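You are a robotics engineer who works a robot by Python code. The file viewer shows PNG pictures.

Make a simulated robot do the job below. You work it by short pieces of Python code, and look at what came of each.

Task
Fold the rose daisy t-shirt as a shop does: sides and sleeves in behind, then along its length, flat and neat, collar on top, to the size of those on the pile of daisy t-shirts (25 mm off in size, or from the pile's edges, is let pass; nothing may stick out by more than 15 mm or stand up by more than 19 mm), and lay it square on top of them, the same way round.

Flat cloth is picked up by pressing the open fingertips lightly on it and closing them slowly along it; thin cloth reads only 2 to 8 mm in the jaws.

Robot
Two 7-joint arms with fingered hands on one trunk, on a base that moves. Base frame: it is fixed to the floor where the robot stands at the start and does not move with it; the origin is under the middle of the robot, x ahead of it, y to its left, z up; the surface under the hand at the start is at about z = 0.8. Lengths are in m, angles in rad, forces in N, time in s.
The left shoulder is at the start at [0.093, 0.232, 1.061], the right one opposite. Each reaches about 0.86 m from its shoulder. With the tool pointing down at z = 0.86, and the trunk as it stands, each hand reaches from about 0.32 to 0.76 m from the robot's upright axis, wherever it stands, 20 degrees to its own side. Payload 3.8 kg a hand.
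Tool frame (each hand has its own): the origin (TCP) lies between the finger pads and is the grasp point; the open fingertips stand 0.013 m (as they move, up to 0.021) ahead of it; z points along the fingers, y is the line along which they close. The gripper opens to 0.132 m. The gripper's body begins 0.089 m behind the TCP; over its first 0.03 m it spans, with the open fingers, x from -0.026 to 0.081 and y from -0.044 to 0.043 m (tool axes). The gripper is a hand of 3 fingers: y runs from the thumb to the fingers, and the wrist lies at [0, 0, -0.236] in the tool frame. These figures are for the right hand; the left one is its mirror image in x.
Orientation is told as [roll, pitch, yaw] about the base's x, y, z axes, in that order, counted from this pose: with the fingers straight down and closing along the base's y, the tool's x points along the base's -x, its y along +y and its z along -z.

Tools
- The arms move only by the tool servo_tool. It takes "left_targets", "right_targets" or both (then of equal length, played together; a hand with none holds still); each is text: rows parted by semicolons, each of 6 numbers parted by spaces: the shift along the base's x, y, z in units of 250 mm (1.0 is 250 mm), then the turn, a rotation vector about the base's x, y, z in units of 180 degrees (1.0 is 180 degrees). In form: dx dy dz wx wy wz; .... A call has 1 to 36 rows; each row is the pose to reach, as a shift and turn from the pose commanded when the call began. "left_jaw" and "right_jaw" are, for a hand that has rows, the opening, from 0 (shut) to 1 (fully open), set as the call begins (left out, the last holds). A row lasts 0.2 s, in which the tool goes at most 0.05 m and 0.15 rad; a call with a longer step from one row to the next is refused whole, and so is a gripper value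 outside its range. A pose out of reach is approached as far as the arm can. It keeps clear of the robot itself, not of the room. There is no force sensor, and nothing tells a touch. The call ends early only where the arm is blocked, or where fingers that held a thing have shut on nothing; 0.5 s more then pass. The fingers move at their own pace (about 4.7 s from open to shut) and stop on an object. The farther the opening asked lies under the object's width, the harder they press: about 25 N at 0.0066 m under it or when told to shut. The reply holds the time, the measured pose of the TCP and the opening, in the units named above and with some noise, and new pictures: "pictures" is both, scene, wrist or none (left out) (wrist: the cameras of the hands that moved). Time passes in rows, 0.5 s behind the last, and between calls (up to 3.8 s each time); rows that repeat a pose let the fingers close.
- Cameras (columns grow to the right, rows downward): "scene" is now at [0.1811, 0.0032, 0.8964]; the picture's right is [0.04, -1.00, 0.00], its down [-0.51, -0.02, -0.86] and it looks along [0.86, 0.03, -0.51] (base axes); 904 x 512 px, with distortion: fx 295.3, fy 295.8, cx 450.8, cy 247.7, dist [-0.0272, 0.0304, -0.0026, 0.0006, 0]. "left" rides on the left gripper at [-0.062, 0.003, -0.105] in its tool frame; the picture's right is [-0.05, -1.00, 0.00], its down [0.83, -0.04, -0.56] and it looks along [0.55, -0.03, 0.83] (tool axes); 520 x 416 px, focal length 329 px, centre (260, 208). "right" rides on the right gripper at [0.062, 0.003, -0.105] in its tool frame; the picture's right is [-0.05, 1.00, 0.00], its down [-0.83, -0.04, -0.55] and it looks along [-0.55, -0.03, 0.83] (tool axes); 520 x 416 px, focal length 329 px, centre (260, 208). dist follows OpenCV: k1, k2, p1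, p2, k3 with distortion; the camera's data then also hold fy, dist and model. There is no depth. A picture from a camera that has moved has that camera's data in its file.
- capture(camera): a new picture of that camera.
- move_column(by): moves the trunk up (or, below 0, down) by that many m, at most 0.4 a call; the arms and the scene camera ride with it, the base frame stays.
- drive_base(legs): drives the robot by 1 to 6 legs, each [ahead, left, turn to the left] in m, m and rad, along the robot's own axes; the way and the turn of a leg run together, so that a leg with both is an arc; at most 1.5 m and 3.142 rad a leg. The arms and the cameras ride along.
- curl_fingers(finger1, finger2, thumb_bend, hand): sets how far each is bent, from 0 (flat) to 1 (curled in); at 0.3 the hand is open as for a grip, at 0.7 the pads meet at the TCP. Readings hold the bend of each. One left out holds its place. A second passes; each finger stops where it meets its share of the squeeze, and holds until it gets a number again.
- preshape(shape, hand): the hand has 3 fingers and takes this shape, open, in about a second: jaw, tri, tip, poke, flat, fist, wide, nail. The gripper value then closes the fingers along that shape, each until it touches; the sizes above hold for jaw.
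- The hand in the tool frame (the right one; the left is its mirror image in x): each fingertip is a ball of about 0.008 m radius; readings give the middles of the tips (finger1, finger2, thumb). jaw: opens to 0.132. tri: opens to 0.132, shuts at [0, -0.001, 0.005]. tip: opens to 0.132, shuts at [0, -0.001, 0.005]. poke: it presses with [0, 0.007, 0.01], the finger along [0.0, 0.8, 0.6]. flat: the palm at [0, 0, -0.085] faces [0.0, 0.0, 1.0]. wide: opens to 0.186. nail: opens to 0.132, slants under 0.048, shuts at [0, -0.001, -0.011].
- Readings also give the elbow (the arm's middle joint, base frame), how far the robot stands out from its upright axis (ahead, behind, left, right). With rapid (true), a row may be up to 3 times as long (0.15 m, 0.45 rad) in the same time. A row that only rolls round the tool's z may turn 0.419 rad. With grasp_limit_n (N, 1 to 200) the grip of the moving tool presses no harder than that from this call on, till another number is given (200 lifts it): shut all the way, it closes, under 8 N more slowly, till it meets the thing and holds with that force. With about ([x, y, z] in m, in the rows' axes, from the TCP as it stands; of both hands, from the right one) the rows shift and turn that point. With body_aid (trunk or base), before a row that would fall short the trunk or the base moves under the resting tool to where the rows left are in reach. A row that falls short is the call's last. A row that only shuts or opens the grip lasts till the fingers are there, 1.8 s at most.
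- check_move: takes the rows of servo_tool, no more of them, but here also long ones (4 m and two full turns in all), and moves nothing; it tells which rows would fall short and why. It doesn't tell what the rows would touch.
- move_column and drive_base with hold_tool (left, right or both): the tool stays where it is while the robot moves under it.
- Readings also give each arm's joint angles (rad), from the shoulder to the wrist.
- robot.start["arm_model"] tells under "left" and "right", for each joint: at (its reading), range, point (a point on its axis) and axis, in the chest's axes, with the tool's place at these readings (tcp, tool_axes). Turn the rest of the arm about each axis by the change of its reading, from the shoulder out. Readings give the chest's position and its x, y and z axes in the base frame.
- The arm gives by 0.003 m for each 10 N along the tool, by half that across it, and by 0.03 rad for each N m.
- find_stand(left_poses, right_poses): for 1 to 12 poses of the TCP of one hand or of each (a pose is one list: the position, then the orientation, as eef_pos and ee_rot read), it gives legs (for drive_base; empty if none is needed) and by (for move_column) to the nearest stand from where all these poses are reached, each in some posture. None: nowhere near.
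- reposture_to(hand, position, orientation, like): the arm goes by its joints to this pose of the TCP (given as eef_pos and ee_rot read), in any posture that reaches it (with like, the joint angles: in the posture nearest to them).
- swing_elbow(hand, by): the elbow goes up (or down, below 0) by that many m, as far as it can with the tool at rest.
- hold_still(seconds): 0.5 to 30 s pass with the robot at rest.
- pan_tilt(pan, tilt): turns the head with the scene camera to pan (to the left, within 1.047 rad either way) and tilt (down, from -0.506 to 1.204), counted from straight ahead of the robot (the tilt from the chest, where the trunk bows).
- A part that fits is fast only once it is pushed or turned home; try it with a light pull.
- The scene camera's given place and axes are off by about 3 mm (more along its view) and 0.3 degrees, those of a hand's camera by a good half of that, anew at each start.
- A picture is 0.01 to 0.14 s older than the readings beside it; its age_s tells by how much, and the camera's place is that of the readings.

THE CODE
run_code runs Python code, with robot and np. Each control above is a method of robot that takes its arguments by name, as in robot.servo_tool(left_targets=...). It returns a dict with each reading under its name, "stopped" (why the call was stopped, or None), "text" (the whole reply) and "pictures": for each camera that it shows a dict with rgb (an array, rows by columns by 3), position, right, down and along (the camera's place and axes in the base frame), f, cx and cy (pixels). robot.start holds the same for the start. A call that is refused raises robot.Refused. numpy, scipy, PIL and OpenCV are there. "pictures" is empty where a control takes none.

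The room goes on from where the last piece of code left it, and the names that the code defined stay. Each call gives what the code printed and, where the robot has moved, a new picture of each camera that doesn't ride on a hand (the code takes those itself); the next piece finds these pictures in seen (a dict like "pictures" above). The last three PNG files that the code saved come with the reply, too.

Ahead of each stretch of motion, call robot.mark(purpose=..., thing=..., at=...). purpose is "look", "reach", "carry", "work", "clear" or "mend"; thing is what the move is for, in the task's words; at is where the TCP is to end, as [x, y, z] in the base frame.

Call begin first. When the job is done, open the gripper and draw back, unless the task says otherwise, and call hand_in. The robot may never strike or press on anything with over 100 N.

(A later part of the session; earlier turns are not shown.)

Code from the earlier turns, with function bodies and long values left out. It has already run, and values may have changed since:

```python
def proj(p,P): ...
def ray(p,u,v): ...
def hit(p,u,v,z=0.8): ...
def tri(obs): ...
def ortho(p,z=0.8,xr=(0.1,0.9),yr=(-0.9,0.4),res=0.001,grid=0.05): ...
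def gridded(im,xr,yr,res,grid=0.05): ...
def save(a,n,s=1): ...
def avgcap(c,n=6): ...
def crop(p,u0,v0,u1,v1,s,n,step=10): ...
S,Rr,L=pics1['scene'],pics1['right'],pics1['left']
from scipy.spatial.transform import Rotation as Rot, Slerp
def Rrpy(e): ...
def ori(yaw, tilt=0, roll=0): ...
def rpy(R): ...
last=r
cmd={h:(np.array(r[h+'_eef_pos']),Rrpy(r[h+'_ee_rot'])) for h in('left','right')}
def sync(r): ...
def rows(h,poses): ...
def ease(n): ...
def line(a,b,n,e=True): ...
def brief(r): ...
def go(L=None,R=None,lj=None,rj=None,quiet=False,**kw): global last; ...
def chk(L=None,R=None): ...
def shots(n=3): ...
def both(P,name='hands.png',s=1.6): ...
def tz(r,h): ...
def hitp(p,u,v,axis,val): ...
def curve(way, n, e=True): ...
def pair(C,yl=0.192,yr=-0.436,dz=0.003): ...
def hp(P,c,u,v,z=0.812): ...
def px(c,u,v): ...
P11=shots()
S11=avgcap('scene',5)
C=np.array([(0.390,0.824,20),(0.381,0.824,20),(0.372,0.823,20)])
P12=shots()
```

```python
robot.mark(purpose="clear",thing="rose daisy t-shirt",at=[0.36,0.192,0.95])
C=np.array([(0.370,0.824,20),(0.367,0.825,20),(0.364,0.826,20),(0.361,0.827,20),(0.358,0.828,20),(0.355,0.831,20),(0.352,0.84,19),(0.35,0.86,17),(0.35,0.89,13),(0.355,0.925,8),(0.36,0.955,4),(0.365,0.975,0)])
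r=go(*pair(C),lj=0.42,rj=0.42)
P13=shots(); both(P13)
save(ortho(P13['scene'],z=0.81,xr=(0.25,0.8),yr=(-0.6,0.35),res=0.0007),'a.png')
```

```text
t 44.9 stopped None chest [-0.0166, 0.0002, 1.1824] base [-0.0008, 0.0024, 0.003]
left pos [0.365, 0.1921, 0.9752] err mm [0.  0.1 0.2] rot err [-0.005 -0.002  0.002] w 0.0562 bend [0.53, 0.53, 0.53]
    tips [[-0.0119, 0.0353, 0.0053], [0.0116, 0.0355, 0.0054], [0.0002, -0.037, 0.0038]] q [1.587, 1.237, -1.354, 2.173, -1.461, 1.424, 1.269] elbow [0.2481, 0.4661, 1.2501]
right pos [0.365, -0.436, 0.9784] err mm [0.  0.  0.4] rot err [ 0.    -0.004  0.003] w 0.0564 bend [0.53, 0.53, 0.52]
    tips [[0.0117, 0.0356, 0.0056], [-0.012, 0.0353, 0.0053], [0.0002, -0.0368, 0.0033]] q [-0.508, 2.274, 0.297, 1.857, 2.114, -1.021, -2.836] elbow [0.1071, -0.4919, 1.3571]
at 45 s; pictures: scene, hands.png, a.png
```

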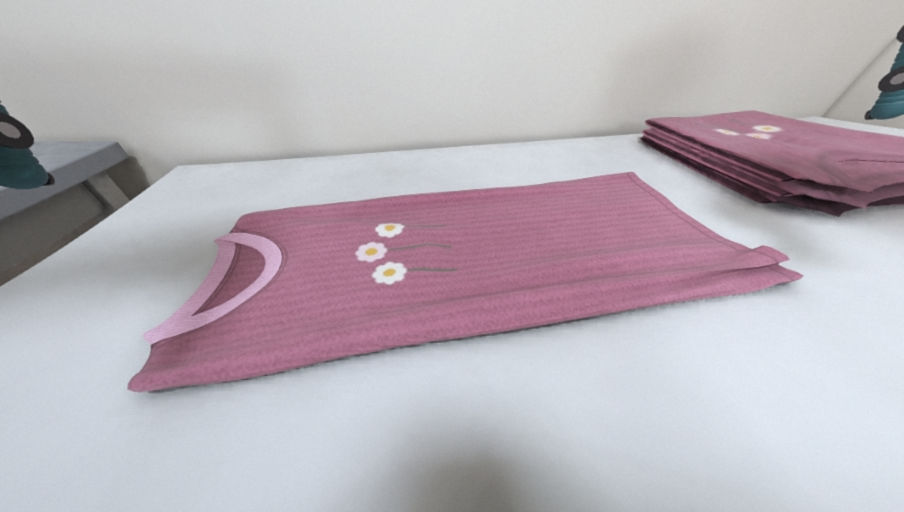

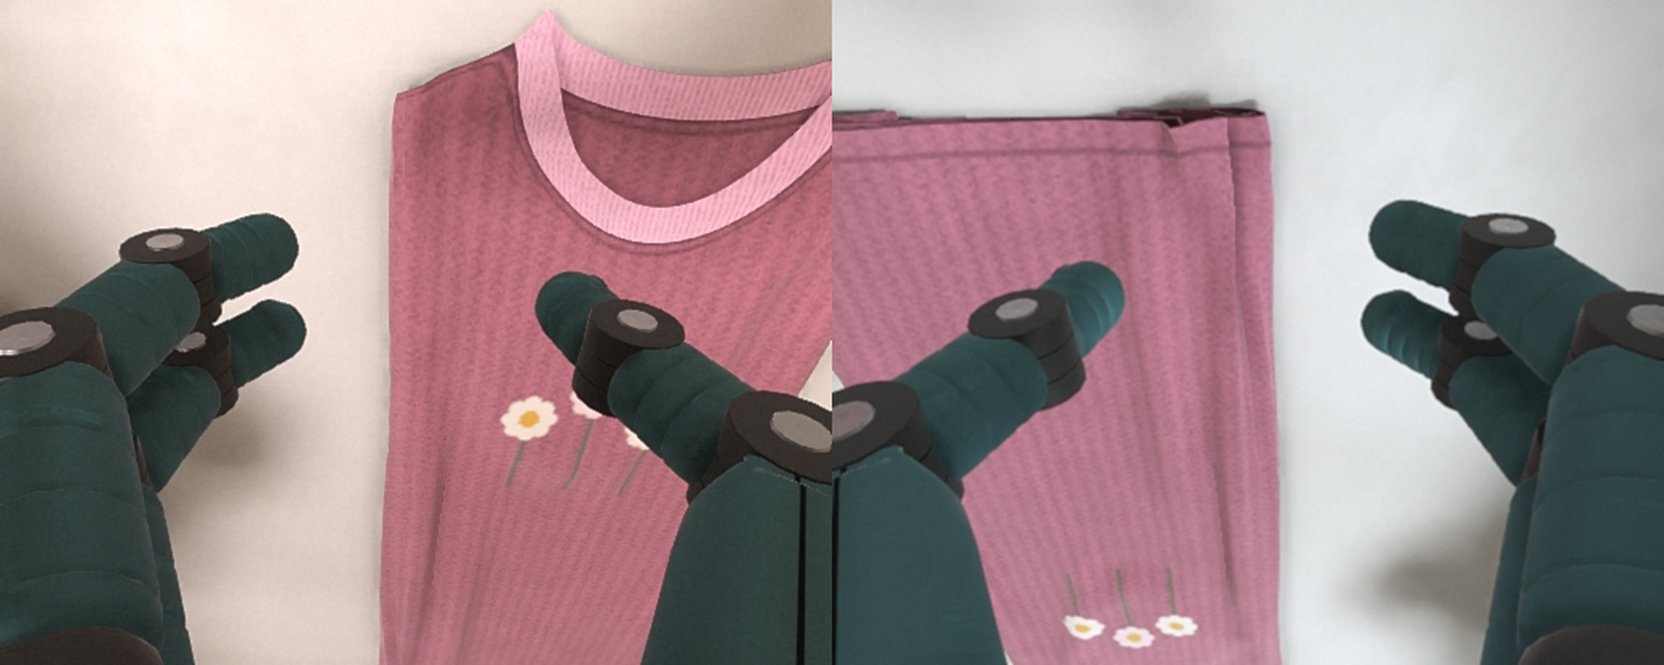

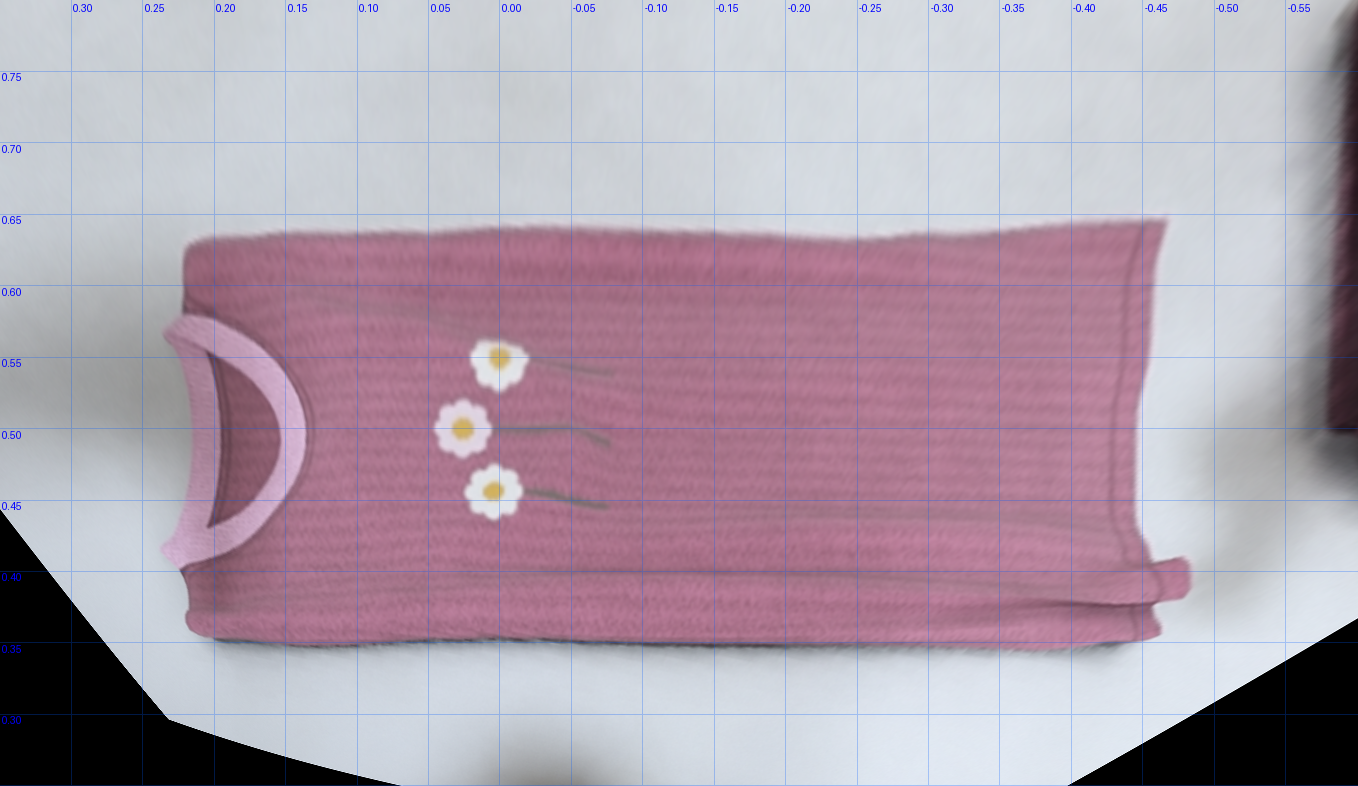

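```python
save(ortho(P13['left'],z=0.81,xr=(0.3,0.7),yr=(-0.3,0.3),res=0.0006),'a.png')
save(ortho(P13['right'],z=0.81,xr=(0.3,0.7),yr=(-0.52,0.08),res=0.0006),'b.png')
S13=avgcap('scene',5)
crop(S13,600,150,830,310,6,'c.png',20)
print('hem near corner',tri([(P13['right'],*px('right',1267,112)),(S13,803,277)]))
print('pleat',tri([(P13['right'],*px('right',1227,118)),(S13,789,258)]))
print('shoulder near corner',tri([(P13['left'],*px('left',396,95)),(S13,128,386)]))
print('collar tip',tri([(P13['left'],*px('left',549,11)),(S13,143,337)]))
```

```text
hem near corner (array([ 0.35217678, -0.4461505 ,  0.8166107 ]), [np.float64(0.0029), np.float64(0.0029)])
pleat (array([ 0.37149296, -0.4463611 ,  0.82750254]), [np.float64(0.0021), np.float64(0.0021)])
shoulder near corner (array([0.35510272, 0.20928978, 0.81948282]), [np.float64(0.0001), np.float64(0.0001)])
collar tip (array([0.42163304, 0.24549135, 0.80028483]), [np.float64(0.001), np.float64(0.001)])
at 45 s; pictures: a.png, b.png, c.png
```

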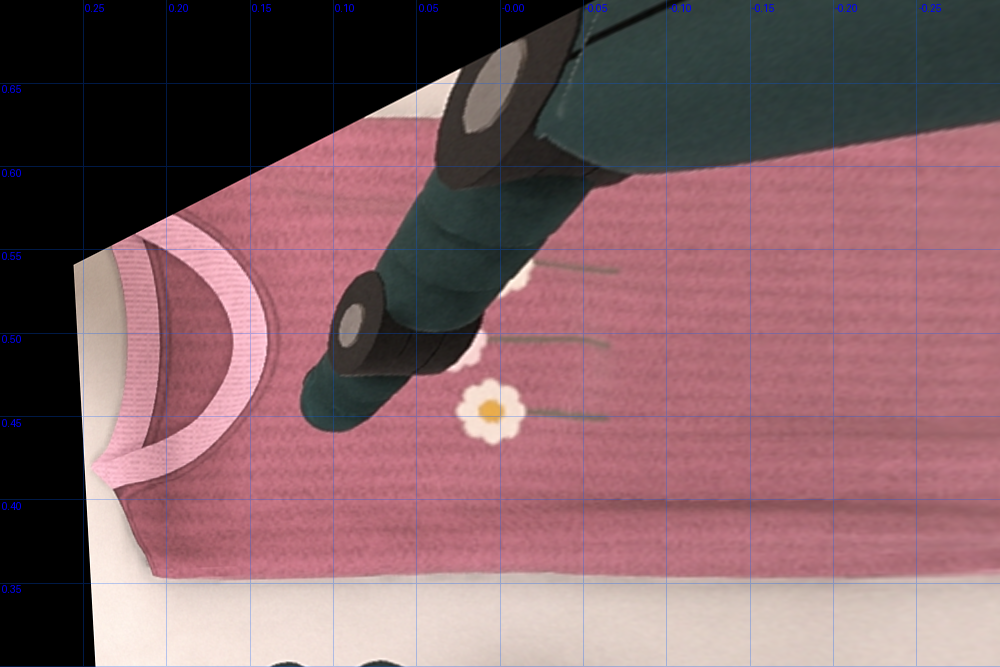

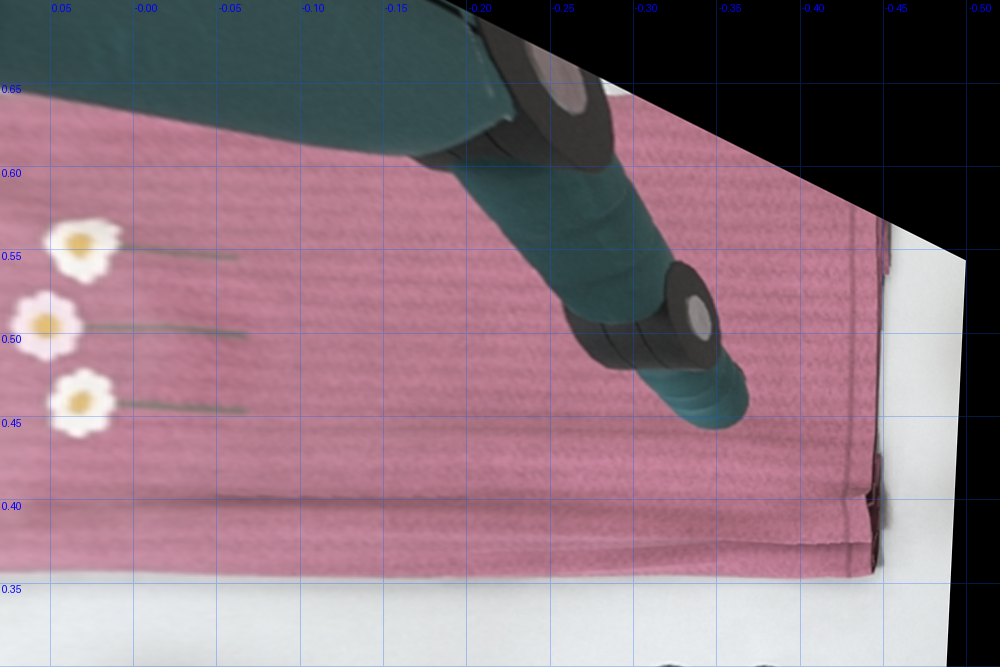

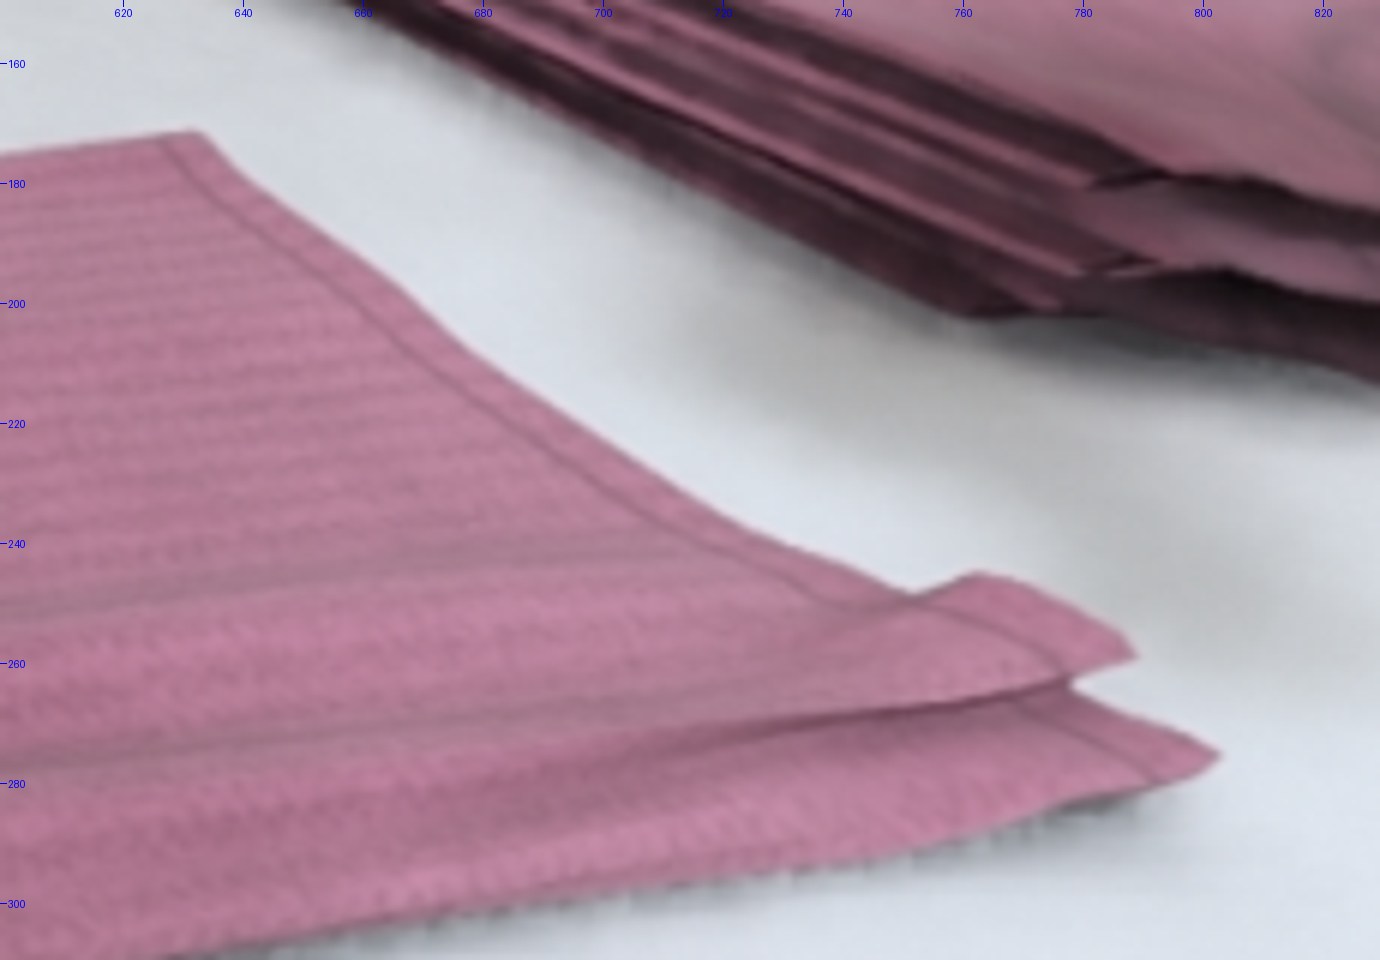

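```python
def pose(p,R): return list(map(float,p))+list(map(float,rpy(R)))
yf=-0.127
# emulate base shift by shifting targets
for dy in (0.2,0.25):
    Lw=[((0.45,0.15,0.96),ori(50)),((0.567,yf+dy,0.89),ori(0)),((0.567,yf+dy,0.82),ori(0)),((0.567,yf+dy,1.0),ori(0)),((0.55,yf+dy,1.2),ori(0)),((0.53,yf+dy+0.05,1.24),ori(45,15)),((0.45,0.077,1.25),ori(90,25))]
    Rw=[((0.39,-0.15,0.96),ori(50)),((0.413,yf+dy,0.89),ori(0)),((0.413,yf+dy,0.82),ori(0)),((0.413,yf+dy,1.0),ori(0)),((0.396,yf+dy,1.2),ori(0)),((0.42,yf+dy-0.059,1.24),ori(45,15)),((0.45,-0.077,1.25),ori(90,25))]
    print(dy); chk(Lw,Rw)
for t in (25,35):
    print(robot.find_stand(left_poses=[pose((0.775,-0.648,0.88),ori(90,t))],right_poses=[pose((0.775,-0.802,0.88),ori(90,t))])['text'])
```

```text
0.2
right hand would fall short: row 1, 2, 3, 4, 5, 6, 7 (row 1: joint 1, 2 at its end (1 is at the shoulder); short by 0.067 m and 0.175 rad; another posture of the arm reaches the last pose; with body_aid the robot looks for a place from which the rows are in reach)
left fingertips at the last pose, as now bent (base frame): [[0.419, 0.089, 1.231], [0.42, 0.065, 1.231], [0.485, 0.077, 1.263]]
right fingertips at the last pose, as now bent (base frame): [[0.419, -0.089, 1.231], [0.419, -0.065, 1.231], [0.485, -0.077, 1.263]]
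0.25
right hand would fall short: row 1, 2, 3, 4, 5, 6, 7 (row 1: joint 1, 2 at its end (1 is at the shoulder); short by 0.067 m and 0.175 rad; another posture of the arm reaches the last pose; with body_aid the robot looks for a place from which the rows are in reach)
left fingertips at the last pose, as now bent (base frame): [[0.419, 0.089, 1.231], [0.42, 0.065, 1.231], [0.485, 0.077, 1.263]]
right fingertips at the last pose, as now bent (base frame): [[0.419, -0.089, 1.231], [0.419, -0.065, 1.231], [0.485, -0.077, 1.263]]
legs: None
by: None
legs: None
by: None
at 45 s; pictures: scene
```

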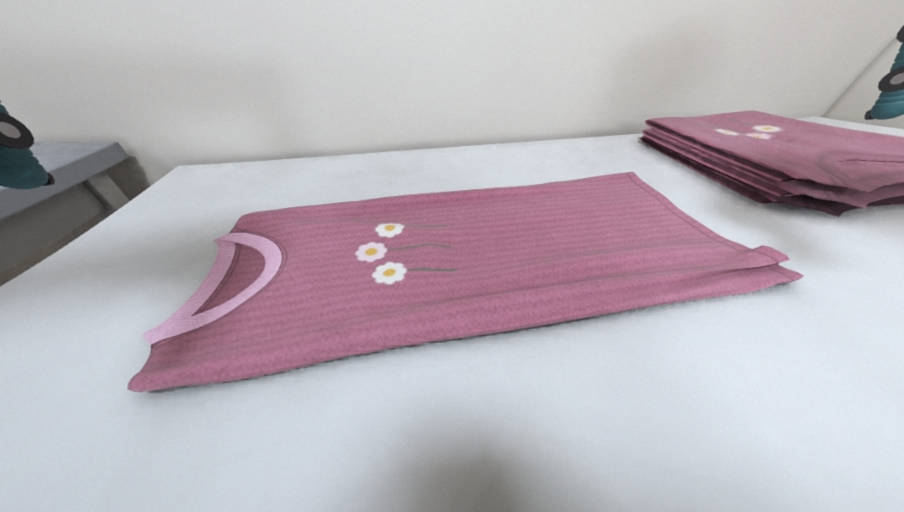

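```python
from scipy.optimize import least_squares
AM=robot.start['arm_model']
def fk(h,q,full=False):
    m=AM[h]; R=np.eye(3); t=np.zeros(3); pts=[]
    for i in range(7):
        a=np.array(m['axis'][i]); a/=np.linalg.norm(a); p=np.array(m['point'][i])
        pts.append(R@p+t)
        Q=Rot.from_rotvec(a*(q[i]-m['at'][i])).as_matrix()
        t=R@(p-Q@p)+t; R=R@Q
    A=np.array(m['tool_axes']).T; u,_,v=np.linalg.svd(A); A=u@v
    return (R@np.array(m['tcp'])+t,R@A,pts) if full else (R@np.array(m['tcp'])+t,R@A)
def chest(z,by=0,bx=0):
    f=(z-1.0458)/(1.1832-1.0458); pit=0.512+f*(0.1243-0.512); x=0.0473+f*(-0.0174-0.0473)
    return np.array([x+bx,by,z]),Rot.from_euler('y',pit).as_matrix()
def ik(h,p,R,ch,q0,wq=0.02,mar=0.03):
    c,C=ch; pt=C.T@(np.array(p)-c); Rt=C.T@R; rg=np.array(AM[h]['range'])
    def f(q):
        a,B=fk(h,q); return np.r_[(a-pt)*10,Rot.from_matrix(B@Rt.T).as_rotvec()*2,wq*(q-q0)]
    s=least_squares(f,np.clip(q0,rg[:,0]+mar+1e-4,rg[:,1]-mar-1e-4),bounds=(rg[:,0]+mar,rg[:,1]-mar))
    a,B,pts=fk(h,s.x,True)
    return s.x,np.linalg.norm(a-pt),np.linalg.norm(Rot.from_matrix(B@Rt.T).as_rotvec()),C@pts[3]+c
for h in('left','right'):
    a,B=fk(h,last[h+'_joint angles']); C=np.array(last['chest axes']).T
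    print(h,(C@a+last['chest position']).round(4),last[h+'_eef_pos'])
# mirror of left posture for right arm
ql=np.array(last['left_joint angles']); a,B,pts=fk('left',ql,True)
rng=np.random.default_rng(0); rg=np.array(AM['right']['range'])
sols=[]
for i in range(25):
    q0=rng.uniform(rg[:,0],rg[:,1])
    q,e,er,el=ik('right',(0.413,-0.127,0.82),ori(0),chest(1.183,-0.25),q0,wq=0.002)
    if e<0.002 and er<0.01: print(q.round(2),el.round(2))
```

```text
left [0.3654 0.1916 0.9752] [0.365, 0.1921, 0.9752]
right [ 0.3648 -0.4356  0.9782] [0.365, -0.436, 0.9784]
[ 2.22 -0.2  -2.54  1.17 -0.12  0.68  2.38] [ 0.27 -0.28  1.27]
[ 1.17 -0.04 -0.9   1.17 -2.32  1.74  2.77] [ 0.28 -0.4   1.02]
[ 0.98 -0.26 -0.53  1.16 -2.83  1.91  2.5 ] [ 0.23 -0.35  0.98]
[ 0.94 -0.32 -0.42  1.16  0.16 -1.93 -0.73] [ 0.22 -0.34  0.98]
[ 1.21 -0.01 -0.97  1.18  0.91 -1.7  -0.34] [ 0.29 -0.4   1.04]
[ 2.08 -0.06 -2.28  1.17 -0.65  0.76  2.68] [ 0.3  -0.32  1.25]
[ 1.42  0.09 -1.28  1.18  1.25 -1.48 -0.22] [ 0.32 -0.41  1.09]
[ 1.32  0.05 -1.13  1.18  1.09 -1.59 -0.27] [ 0.31 -0.41  1.06]
[ 0.92 -0.37 -0.36  1.16  0.06 -1.94 -0.79] [ 0.21 -0.33  0.98]
[ 2.22 -0.2  -2.54  1.17 -0.12  0.68  2.38] [ 0.27 -0.28  1.27]
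[ 0.92 -0.37 -0.36  1.16  0.06 -1.94 -0.79] [ 0.21 -0.33  0.98]
[ 1.02 -0.19 -0.62  1.17  0.45 -1.88 -0.57] [ 0.25 -0.37  0.99]
at 45 s; pictures: none, as the robot has not moved
```

```python
def trace(h,q,steps):
    for p,R,ch in steps:
        for k in range(4): q,e,er,el=ik(h,p,R,ch,q)
        print(h,np.round(p,3),'ch',ch[0].round(2),'q',q.round(2),'e',round(e,4),round(er,3),'elbow',el.round(2))
    return q
for h,s,q in (('left',1,np.array(last['left_joint angles'])),('right',-1,np.array([1.42,0.09,-1.28,1.18,1.25,-1.48,-0.22]))):
    c1=chest(1.183,-0.22); c2=chest(1.183,-0.68); c3=chest(1.05,-0.68); d=0.077
    st=[((0.49+s*d,-0.127,0.93),ori(0),c1),((0.49+s*d,-0.127,0.82),ori(0),c1),((0.48+s*d,-0.127,1.0),ori(0),c1),((0.47+s*d,-0.14,1.2),ori(0),c1),
        ((0.45+s*d*.707,-0.18+s*d*.707,1.25),ori(45,15),c1),((0.42,-0.22+s*d,1.25),ori(90,25),c1),((0.42,-0.725+s*d,1.25),ori(90,25),c2),((0.52,-0.725+s*d,1.12),ori(90,25),c2),((0.60,-0.725+s*d,1.04),ori(90,25),c2),
        ((0.60,-0.725+s*d,1.04),ori(90,25),c3),((0.70,-0.725+s*d,0.95),ori(90,25),c3),((0.775,-0.725+s*d,0.885),ori(90,25),c3),((0.775,-0.725+s*d,0.885),ori(90,32),c3),((0.81,-0.725+s*d,0.885),ori(90,40),c3)]
    trace(h,q,st)
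```

```text
left [ 0.567 -0.127  0.93 ] ch [-0.02 -0.22  1.18] q [ 1.62  0.59 -1.39  1.09 -1.5   1.46 -0.75] e 0.0 0.0 elbow [0.34 0.07 1.2 ]
left [ 0.567 -0.127  0.82 ] ch [-0.02 -0.22  1.18] q [ 1.47  0.48 -1.45  0.95 -1.58  1.3  -0.8 ] e 0.0 0.0 elbow [0.34 0.05 1.14]
left [ 0.557 -0.127  1.   ] ch [-0.02 -0.22  1.18] q [ 1.72  0.65 -1.35  1.16 -1.45  1.56 -0.71] e 0.0 0.0 elbow [0.34 0.08 1.23]
left [ 0.547 -0.14   1.2  ] ch [-0.02 -0.22  1.18] q [ 2.04  0.58 -1.27  0.83 -1.33  1.9  -0.83] e 0.0 0.0 elbow [0.32 0.03 1.33]
left [ 0.504 -0.126  1.25 ] ch [-0.02 -0.22  1.18] q [ 2.11  0.85 -1.25  1.37 -1.34  1.77  0.23] e 0.0 0.0 elbow [0.29 0.11 1.37]
left [ 0.42  -0.143  1.25 ] ch [-0.02 -0.22  1.18] q [ 2.21  0.99 -1.25  1.85 -1.33  1.66  1.37] e 0.0 0.0 elbow [0.25 0.14 1.4 ]
left [ 0.42  -0.648  1.25 ] ch [-0.02 -0.68  1.18] q [ 2.24  0.86 -1.27  1.76 -1.34  1.66  1.42] e 0.0 0.0 elbow [ 0.27 -0.36  1.4 ]
left [ 0.52  -0.648  1.12 ] ch [-0.02 -0.68  1.18] q [ 2.01  0.77 -1.42  1.66 -1.59  1.43  1.33] e 0.0 0.0 elbow [ 0.31 -0.37  1.33]
left [ 0.6   -0.648  1.04 ] ch [-0.02 -0.68  1.18] q [ 1.87  0.63 -1.5   1.36 -1.69  1.28  1.17] e 0.0 0.0 elbow [ 0.34 -0.4   1.28]
left [ 0.6   -0.648  1.04 ] ch [ 0.05 -0.68  1.05] q [ 2.38  0.83 -1.31  1.5  -1.61  1.61  1.2 ] e 0.0 0.0 elbow [ 0.38 -0.38  1.19]
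left [ 0.7   -0.648  0.95 ] ch [ 0.05 -0.68  1.05] q [ 2.24  0.66 -1.39  1.13 -1.72  1.4   0.98] e 0.0 0.0 elbow [ 0.41 -0.42  1.13]
left [ 0.775 -0.648  0.885] ch [ 0.05 -0.68  1.05] q [ 2.16  0.35 -1.39  0.44 -1.71  1.25  0.6 ] e 0.0 0.0 elbow [ 0.41 -0.51  1.08]
left [ 0.775 -0.648  0.885] ch [ 0.05 -0.68  1.05] q [ 2.13  0.5  -1.43  0.81 -1.84  1.16  0.85] e 0.0 0.0 elbow [ 0.41 -0.46  1.09]
left [ 0.81  -0.648  0.885] ch [ 0.05 -0.68  1.05] q [ 2.12  0.46 -1.47  0.73 -1.93  1.02  0.88] e 0.0 0.0 elbow [ 0.41 -0.47  1.08]
right [ 0.413 -0.127  0.93 ] ch [-0.02 -0.22  1.18] q [ 1.54  0.25 -1.16  1.41  1.38 -1.66 -0.14] e 0.0 0.0 elbow [ 0.34 -0.42  1.15]
right [ 0.413 -0.127  0.82 ] ch [-0.02 -0.22  1.18] q [ 1.39  0.19 -1.29  1.31  1.25 -1.49 -0.2 ] e 0.0 0.0 elbow [ 0.33 -0.41  1.09]
right [ 0.403 -0.127  1.   ] ch [-0.02 -0.22  1.18] q [ 1.64  0.28 -1.08  1.45  1.48 -1.76 -0.09] e 0.0 0.0 elbow [ 0.35 -0.42  1.18]
right [ 0.393 -0.14   1.2  ] ch [-0.02 -0.22  1.18] q [ 2.01  0.36 -0.94  1.26  1.78 -1.98 -0.14] e 0.0 0.0 elbow [ 0.33 -0.4   1.31]
right [ 0.396 -0.234  1.25 ] ch [-0.02 -0.22  1.18] q [ 2.03  0.68 -0.91  1.63  1.76 -1.98 -0.88] e 0.0 0.0 elbow [ 0.31 -0.5   1.35]
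right [ 0.42  -0.297  1.25 ] ch [-0.02 -0.22  1.18] q [ 1.94  0.86 -0.86  1.84  1.64 -1.95 -1.73] e 0.0 0.0 elbow [ 0.3  -0.56  1.33]
right [ 0.42  -0.802  1.25 ] ch [-0.02 -0.68  1.18] q [ 1.89  0.98 -0.82  1.9   1.66 -1.95 -1.8 ] e 0.0 0.0 elbow [ 0.29 -1.06  1.32]
right [ 0.52  -0.802  1.12 ] ch [-0.02 -0.68  1.18] q [ 1.65  0.93 -0.99  1.8   1.36 -1.69 -1.95] e 0.0 0.0 elbow [ 0.31 -1.07  1.25]
right [ 0.6   -0.802  1.04 ] ch [-0.02 -0.68  1.18] q [ 1.56  0.8  -1.09  1.51  1.21 -1.49 -2.12] e 0.0 0.0 elbow [ 0.32 -1.04  1.21]
right [ 0.6   -0.802  1.04 ] ch [ 0.05 -0.68  1.05] q [ 2.07  0.96 -0.88  1.64  1.34 -1.85 -2.07] e 0.0 0.0 elbow [ 0.38 -1.04  1.12]
right [ 0.7   -0.802  0.95 ] ch [ 0.05 -0.68  1.05] q [ 1.99  0.82 -0.99  1.29  1.19 -1.59 -2.29] e 0.0 0.0 elbow [ 0.4  -1.01  1.08]
right [ 0.775 -0.802  0.885] ch [ 0.05 -0.68  1.05] q [ 1.99  0.61 -1.04  0.79  1.14 -1.37 -2.54] e 0.0 0.0 elbow [ 0.41 -0.94  1.06]
right [ 0.775 -0.802  0.885] ch [ 0.05 -0.68  1.05] q [ 1.92  0.7  -1.05  1.02  1.04 -1.31 -2.39] e 0.0 0.0 elbow [ 0.41 -0.98  1.04]
right [ 0.81  -0.802  0.885] ch [ 0.05 -0.68  1.05] q [ 1.91  0.67 -1.07  0.96  0.94 -1.15 -2.38] e 0.0 0.0 elbow [ 0.41 -0.97  1.04]
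at 45 s; pictures: none, as the robot has not moved
```

```python
robot.mark(purpose="reach",thing="rose daisy t-shirt, cross fold line",at=[0.567,-0.127,0.82])
r=robot.drive_base(legs=[[0,-0.21,0]]); last=r; sync(r); brief(r); print(r['stands out'])
P14=shots(4)
r=go(L=line(cmd['left'],((0.567,-0.127,0.92),ori(0)),13))
P15=shots(); both(P15)
save(ortho(P15['scene'],z=0.81,xr=(0.25,0.9),yr=(-1.0,0.35),res=0.001),'a.png')
save(ortho(P15['left'],z=0.81,xr=(0.25,0.75),yr=(-0.45,0.2),res=0.0007),'b.png')
```

```text
t 47.2 stopped None chest [-0.0169, -0.2144, 1.1826] base [0.0008, -0.2133, 0.001]
left pos [0.3646, -0.0217, 0.9754] err mm [0. 0. 0.] rot err [0. 0. 0.] w 0.0562 bend [0.53, 0.53, 0.53]
    tips [[-0.0119, 0.0353, 0.0053], [0.0116, 0.0355, 0.0054], [0.0002, -0.037, 0.0038]] q [1.587, 1.236, -1.356, 2.175, -1.464, 1.424, 1.272] elbow [0.2478, 0.2532, 1.2501]
right pos [0.3655, -0.6496, 0.9776] err mm [0. 0. 0.] rot err [0. 0. 0.] w 0.0564 bend [0.53, 0.53, 0.52]
    tips [[0.0117, 0.0356, 0.0056], [-0.012, 0.0353, 0.0053], [0.0002, -0.0368, 0.0033]] q [-0.51, 2.274, 0.295, 1.857, 2.114, -1.018, -2.836] elbow [0.107, -0.7039, 1.3569]
[0.44, 0.28, 0.53, 0.57]
Traceback (most recent call last):
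  File "code31", line 5, in <module>
    r=go(L=line(cmd['left'],((0.567,-0.127,0.92),ori(0)),13))
  File "code6", line 37, in go
    r=robot.servo_tool(**a); last=r
Refused: row 7 steps farther than a row can; nothing moved
at 47 s; pictures: scene
```

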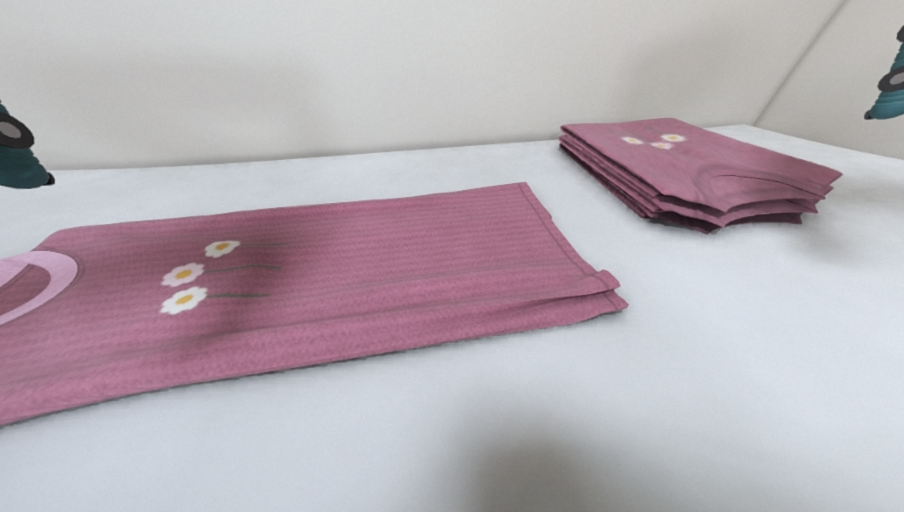

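```python
S14=avgcap('scene',6)
crop(S14,545,105,860,245,5,'c.png',10)
r=go(L=line(cmd['left'],((0.567,-0.127,0.92),ori(0)),14))
P15=shots(); 
save(np.hstack([P15['left']['rgb'],P14['right']['rgb']]),'a.png',1.6)
save(ortho(P15['left'],z=0.81,xr=(0.25,0.75),yr=(-0.45,0.2),res=0.0007),'b.png')
```

```text
t 50.4 stopped None chest [-0.017, -0.2124, 1.1828] base [0.0025, -0.2155, -0.001]
left pos [0.5669, -0.1256, 0.9195] err mm [-0.1  1.4 -0.5] rot err [ 0.     0.005 -0.002] w 0.0562 bend [0.53, 0.53, 0.53]
    tips [[-0.0119, 0.0353, 0.0053], [0.0116, 0.0355, 0.0054], [0.0002, -0.037, 0.0038]] q [1.6, 0.555, -1.374, 1.063, -1.529, 1.463, -0.747] elbow [0.3449, 0.0721, 1.1881]
right pos [0.3656, -0.6478, 0.9782] err mm [0.1 1.8 0.6] rot err [-0.002 -0.    -0.   ] w 0.0564 bend [0.53, 0.53, 0.52]
    tips [[0.0117, 0.0356, 0.0056], [-0.012, 0.0353, 0.0053], [0.0002, -0.0368, 0.0033]] q [-0.51, 2.276, 0.295, 1.857, 2.112, -1.018, -2.834] elbow [0.1071, -0.7031, 1.3571]
at 50 s; pictures: scene, c.png, a.png, b.png
```

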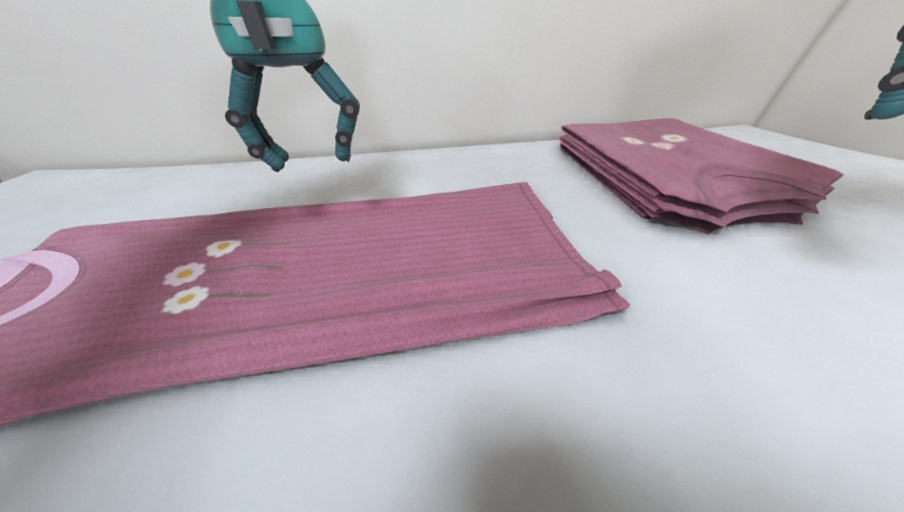

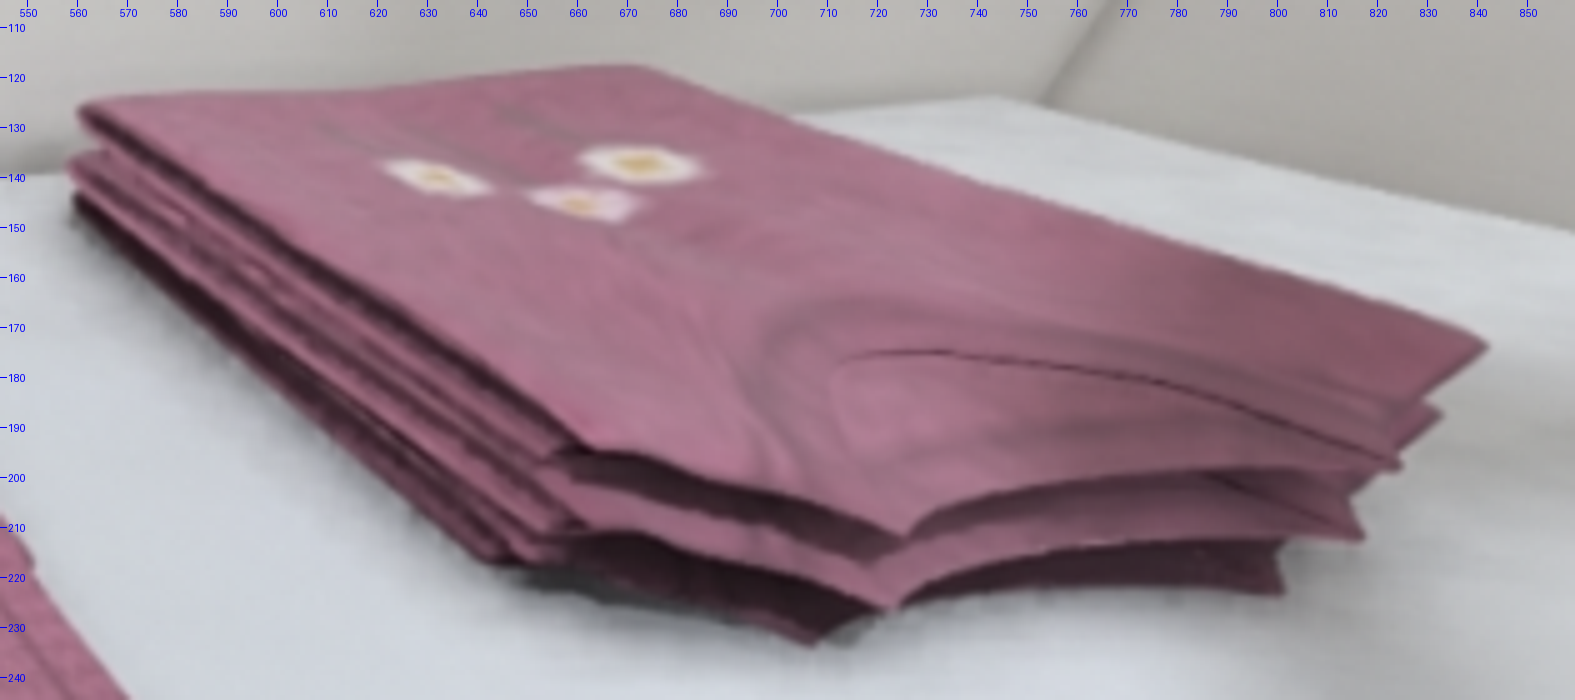

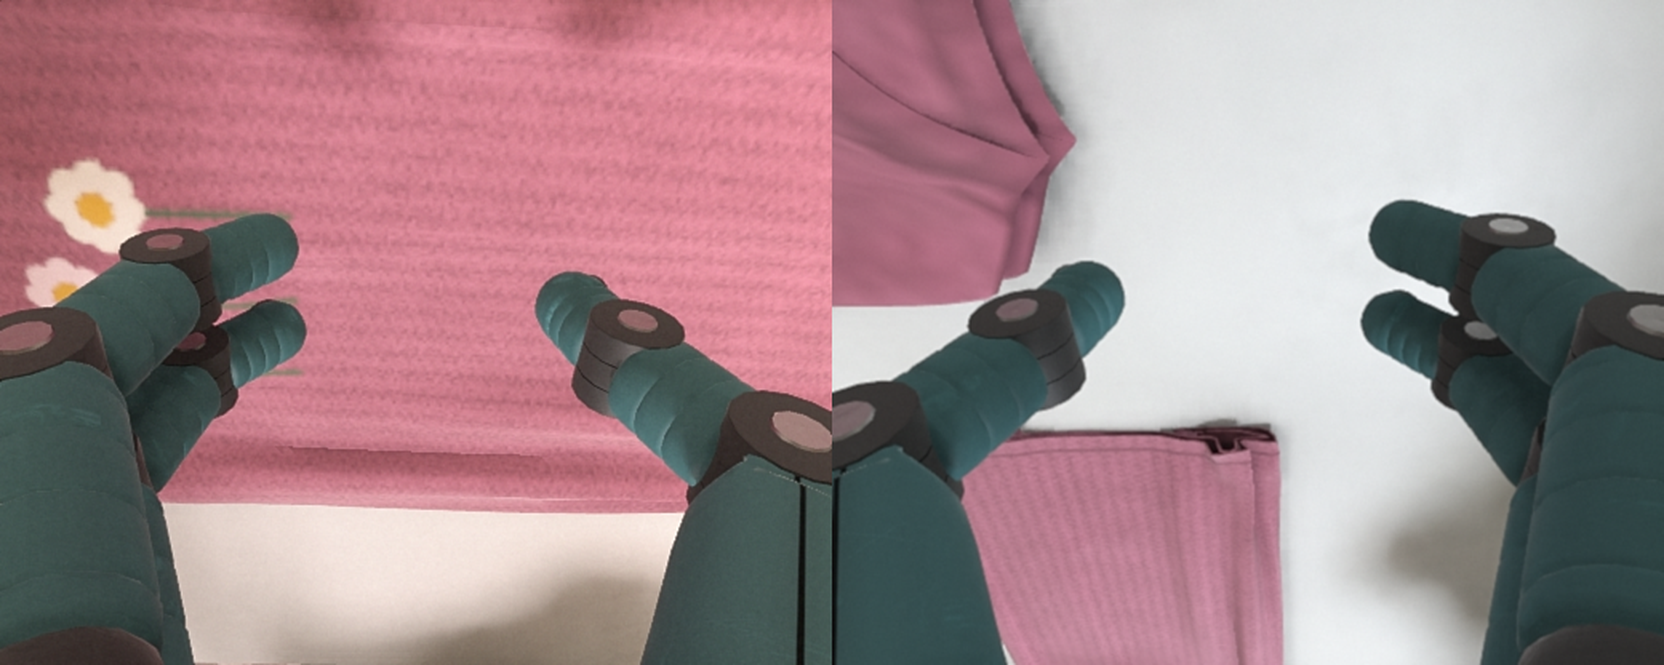

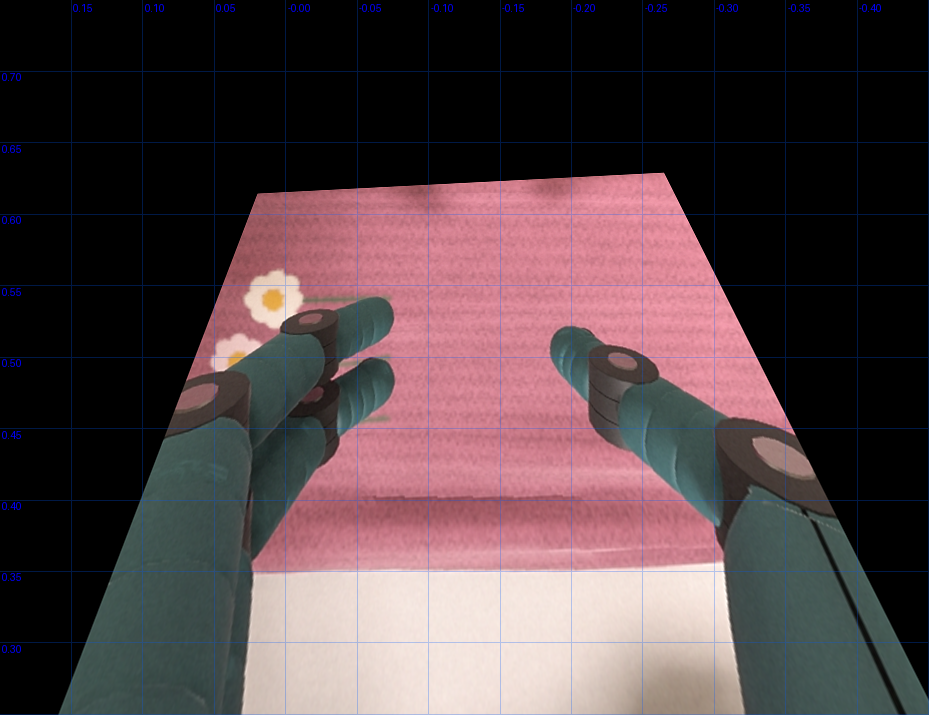

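```python
R14=P14['right']
def T(n,o):
    X,e=tri(o); print(n,X.round(4),[float(a) for a in e]); return X
T('collar tip L',[(S,565,188),(Rr,19,119),(S14,725,211.5),(R14,*px('right',1049,157))])
T('collar tip R',[(S,595.5,174),(S14,825,198)])
T('shoulder L',[(S,530,185.5),(Rr,71,148),(S14,662,194),(R14,*px('right',998,294))])
T('shoulder R',[(S,594.5,161.5),(S14,842,174)])
T('fold L',[(S,438,156.5),(Rr,124.5,295),(S14,560,126)])
T('fold R',[(S,502,141.5),(S14,671,117.5)])
T('daisy mid',[(S,509,158.5),(S14,660.5,145.5)])
T('daisy L',[(S,491.5,158),(S14,631.5,140)])
T('daisy R',[(S,512,153),(S14,672.5,137)])
T('2nd collar tip L',[(S,566,197.5),(Rr,23.5,110.5),(S14,723,226),(R14,*px('right',1076,139))])
T('2nd collar tip R',[(S,595.5,182),(S14,817,212)])
T('3rd collar tip R',[(S,592,190),(S14,801,223)])
T('table corner',[(S,535,141.5),(S14,744,123.5)])
crop(R14,200,250,300,300,12,'a.png')
save(ortho(S14,z=0.856,xr=(0.4,0.9),yr=(-0.95,-0.5),res=0.0005),'b.png')
```

```text
collar tip L [ 0.4496 -0.6493  0.8436] [0.0008, 0.0037, 0.0024, 0.004]
collar tip R [ 0.4626 -0.8305  0.8325] [0.0003, 0.0003]
shoulder L [ 0.4922 -0.5857  0.8532] [0.0035, 0.0031, 0.0032, 0.0013]
shoulder R [ 0.4962 -0.8902  0.8464] [0.0, 0.0]
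fold L [ 0.7963 -0.5913  0.8555] [0.0005, 0.0015, 0.0021]
fold R [ 0.8096 -0.884   0.8516] [0.0005, 0.0005]
daisy mid [ 0.6691 -0.7402  0.8474] [0.0004, 0.0004]
daisy L [ 0.691  -0.6909  0.8538] [0.0001, 0.0001]
daisy R [ 0.6958 -0.7884  0.8503] [0.0004, 0.0004]
2nd collar tip L [ 0.4432 -0.6519  0.8238] [0.001, 0.0034, 0.0032, 0.0032]
2nd collar tip R [ 0.4567 -0.8288  0.8134] [0.0004, 0.0004]
3rd collar tip R [ 0.4613 -0.8311  0.7905] [0.0, 0.0]
table corner [ 0.8971 -1.2277  0.7888] [0.0002, 0.0002]
at 50 s; pictures: a.png, b.png
```

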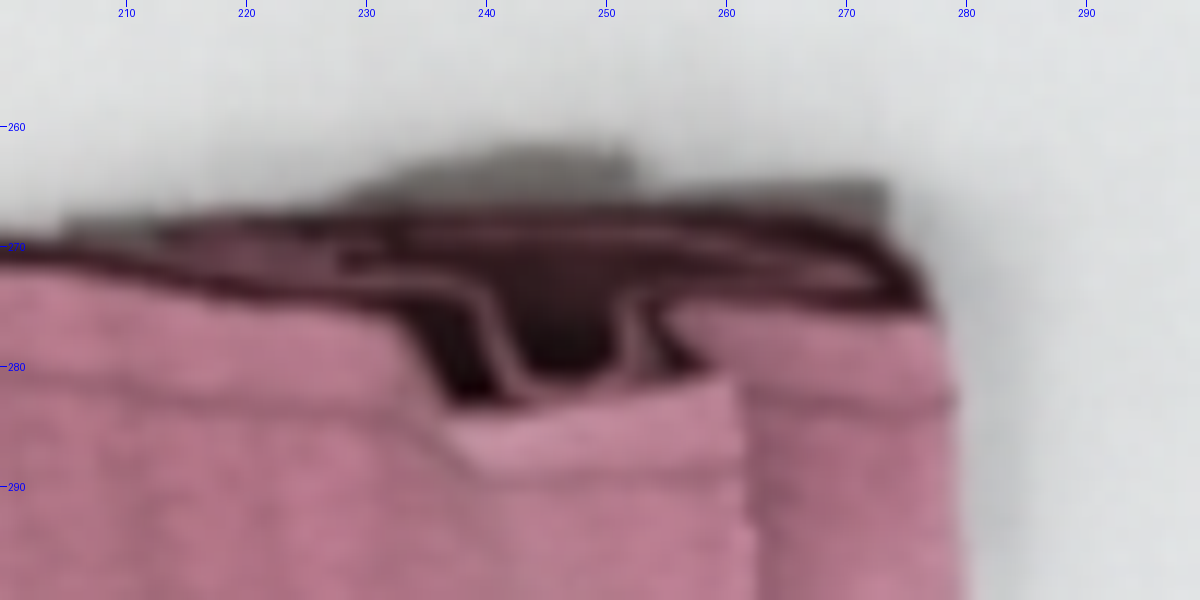

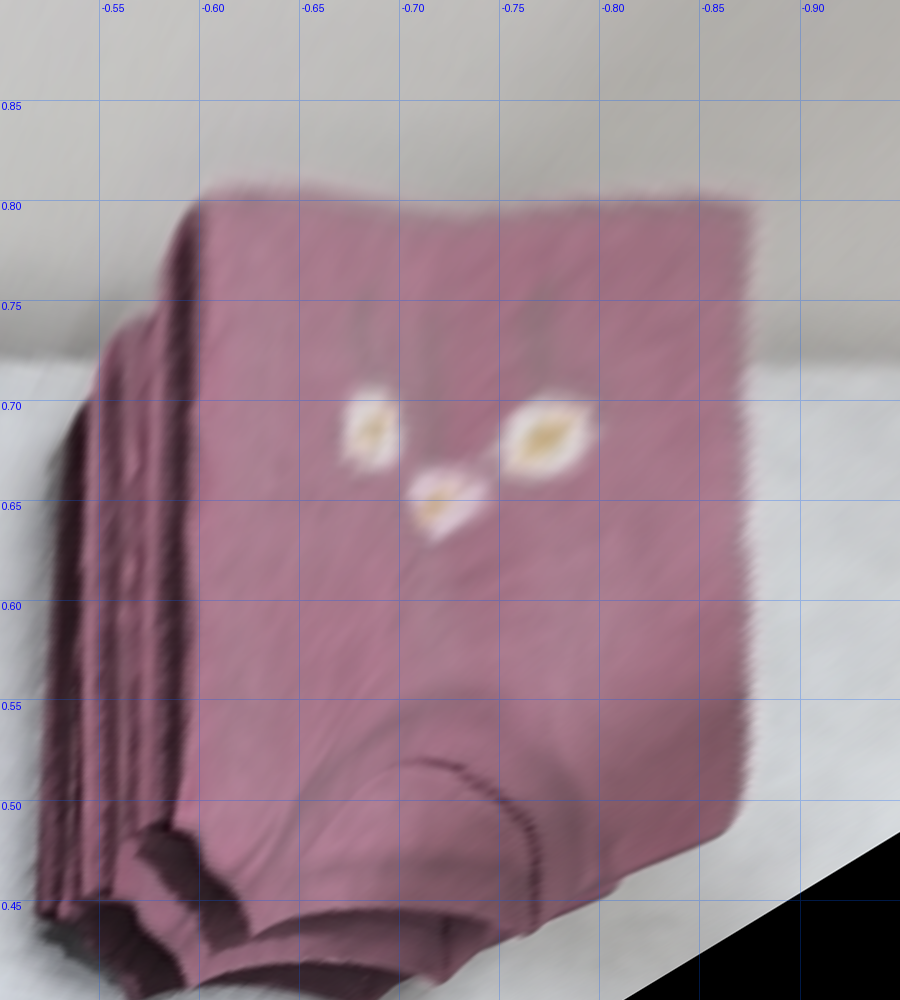

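```python
def chn(r): return np.array(r['chest position']),np.array(r['chest axes']).T
ch=chn(last)
qa=np.array(last['right_joint angles'])
for seed in ([1.54,0.25,-1.16,1.41,1.38,-1.66,-0.14],[1.8,0.25,-1.6,1.41,1.8,-1.3,-0.14]):
    qb,e,er,el=ik('right',(0.413,-0.127,0.93),ori(0),ch,np.array(seed))
    print(qb.round(2),e,el.round(2))
    for t in np.linspace(0,1,11):
        a,B,pts=fk('right',qa+(qb-qa)*t,True)
        print(round(t,1),(ch[1]@a+ch[0]).round(3),'z',(ch[1]@B)[:,2].round(2),'elbow',(ch[1]@pts[3]+ch[0]).round(2))
```

```text
[ 1.53  0.28 -1.16  1.44  1.38 -1.66 -0.14] 1.1040696766207702e-06 [ 0.34 -0.42  1.14]
0.0 [ 0.365 -0.648  0.978] z [ 0. -0. -1.] elbow [ 0.11 -0.7   1.36]
0.1 [ 0.363 -0.692  0.984] z [ 0.08  0.06 -1.  ] elbow [ 0.07 -0.74  1.32]
0.2 [ 0.362 -0.707  0.965] z [ 0.13  0.15 -0.98] elbow [ 0.04 -0.76  1.27]
0.3 [ 0.371 -0.691  0.93 ] z [ 0.14  0.26 -0.96] elbow [ 0.05 -0.78  1.21]
0.4 [ 0.393 -0.642  0.895] z [ 0.11  0.37 -0.92] elbow [ 0.07 -0.77  1.15]
0.5 [ 0.42  -0.567  0.87 ] z [ 0.05  0.46 -0.89] elbow [ 0.12 -0.75  1.1 ]
0.6 [ 0.444 -0.473  0.861] z [-0.04  0.49 -0.87] elbow [ 0.18 -0.71  1.07]
0.7 [ 0.457 -0.373  0.868] z [-0.13  0.46 -0.88] elbow [ 0.24 -0.65  1.06]
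0.8 [ 0.453 -0.277  0.886] z [-0.18  0.35 -0.92] elbow [ 0.3  -0.58  1.07]
0.9 [ 0.437 -0.193  0.908] z [-0.14  0.19 -0.97] elbow [ 0.33 -0.5   1.1 ]
1.0 [ 0.413 -0.127  0.93 ] z [-0.  0. -1.] elbow [ 0.34 -0.42  1.14]
[ 1.85  0.35 -1.58  1.45  1.77 -1.29 -0.14] 2.103545166093206e-06 [ 0.34 -0.41  1.24]
0.0 [ 0.365 -0.648  0.978] z [ 0. -0. -1.] elbow [ 0.11 -0.7   1.36]
0.1 [ 0.367 -0.687  0.985] z [ 0.1   0.08 -0.99] elbow [ 0.06 -0.74  1.33]
0.2 [ 0.373 -0.694  0.966] z [ 0.17  0.21 -0.96] elbow [ 0.04 -0.76  1.27]
0.3 [ 0.39  -0.665  0.935] z [ 0.2   0.35 -0.92] elbow [ 0.05 -0.77  1.21]
0.4 [ 0.418 -0.602  0.906] z [ 0.17  0.48 -0.86] elbow [ 0.09 -0.77  1.16]
0.5 [ 0.446 -0.513  0.891] z [ 0.09  0.58 -0.81] elbow [ 0.14 -0.74  1.12]
0.6 [ 0.463 -0.409  0.891] z [-0.02  0.62 -0.79] elbow [ 0.21 -0.7   1.1 ]
0.7 [ 0.462 -0.308  0.902] z [-0.14  0.57 -0.81] elbow [ 0.27 -0.64  1.11]
0.8 [ 0.445 -0.222  0.914] z [-0.2   0.43 -0.88] elbow [ 0.32 -0.57  1.14]
0.9 [ 0.424 -0.162  0.923] z [-0.16  0.23 -0.96] elbow [ 0.35 -0.49  1.19]
1.0 [ 0.413 -0.127  0.93 ] z [-0. -0. -1.] elbow [ 0.34 -0.41  1.24]
at 50 s; pictures: none, as the robot has not moved
```

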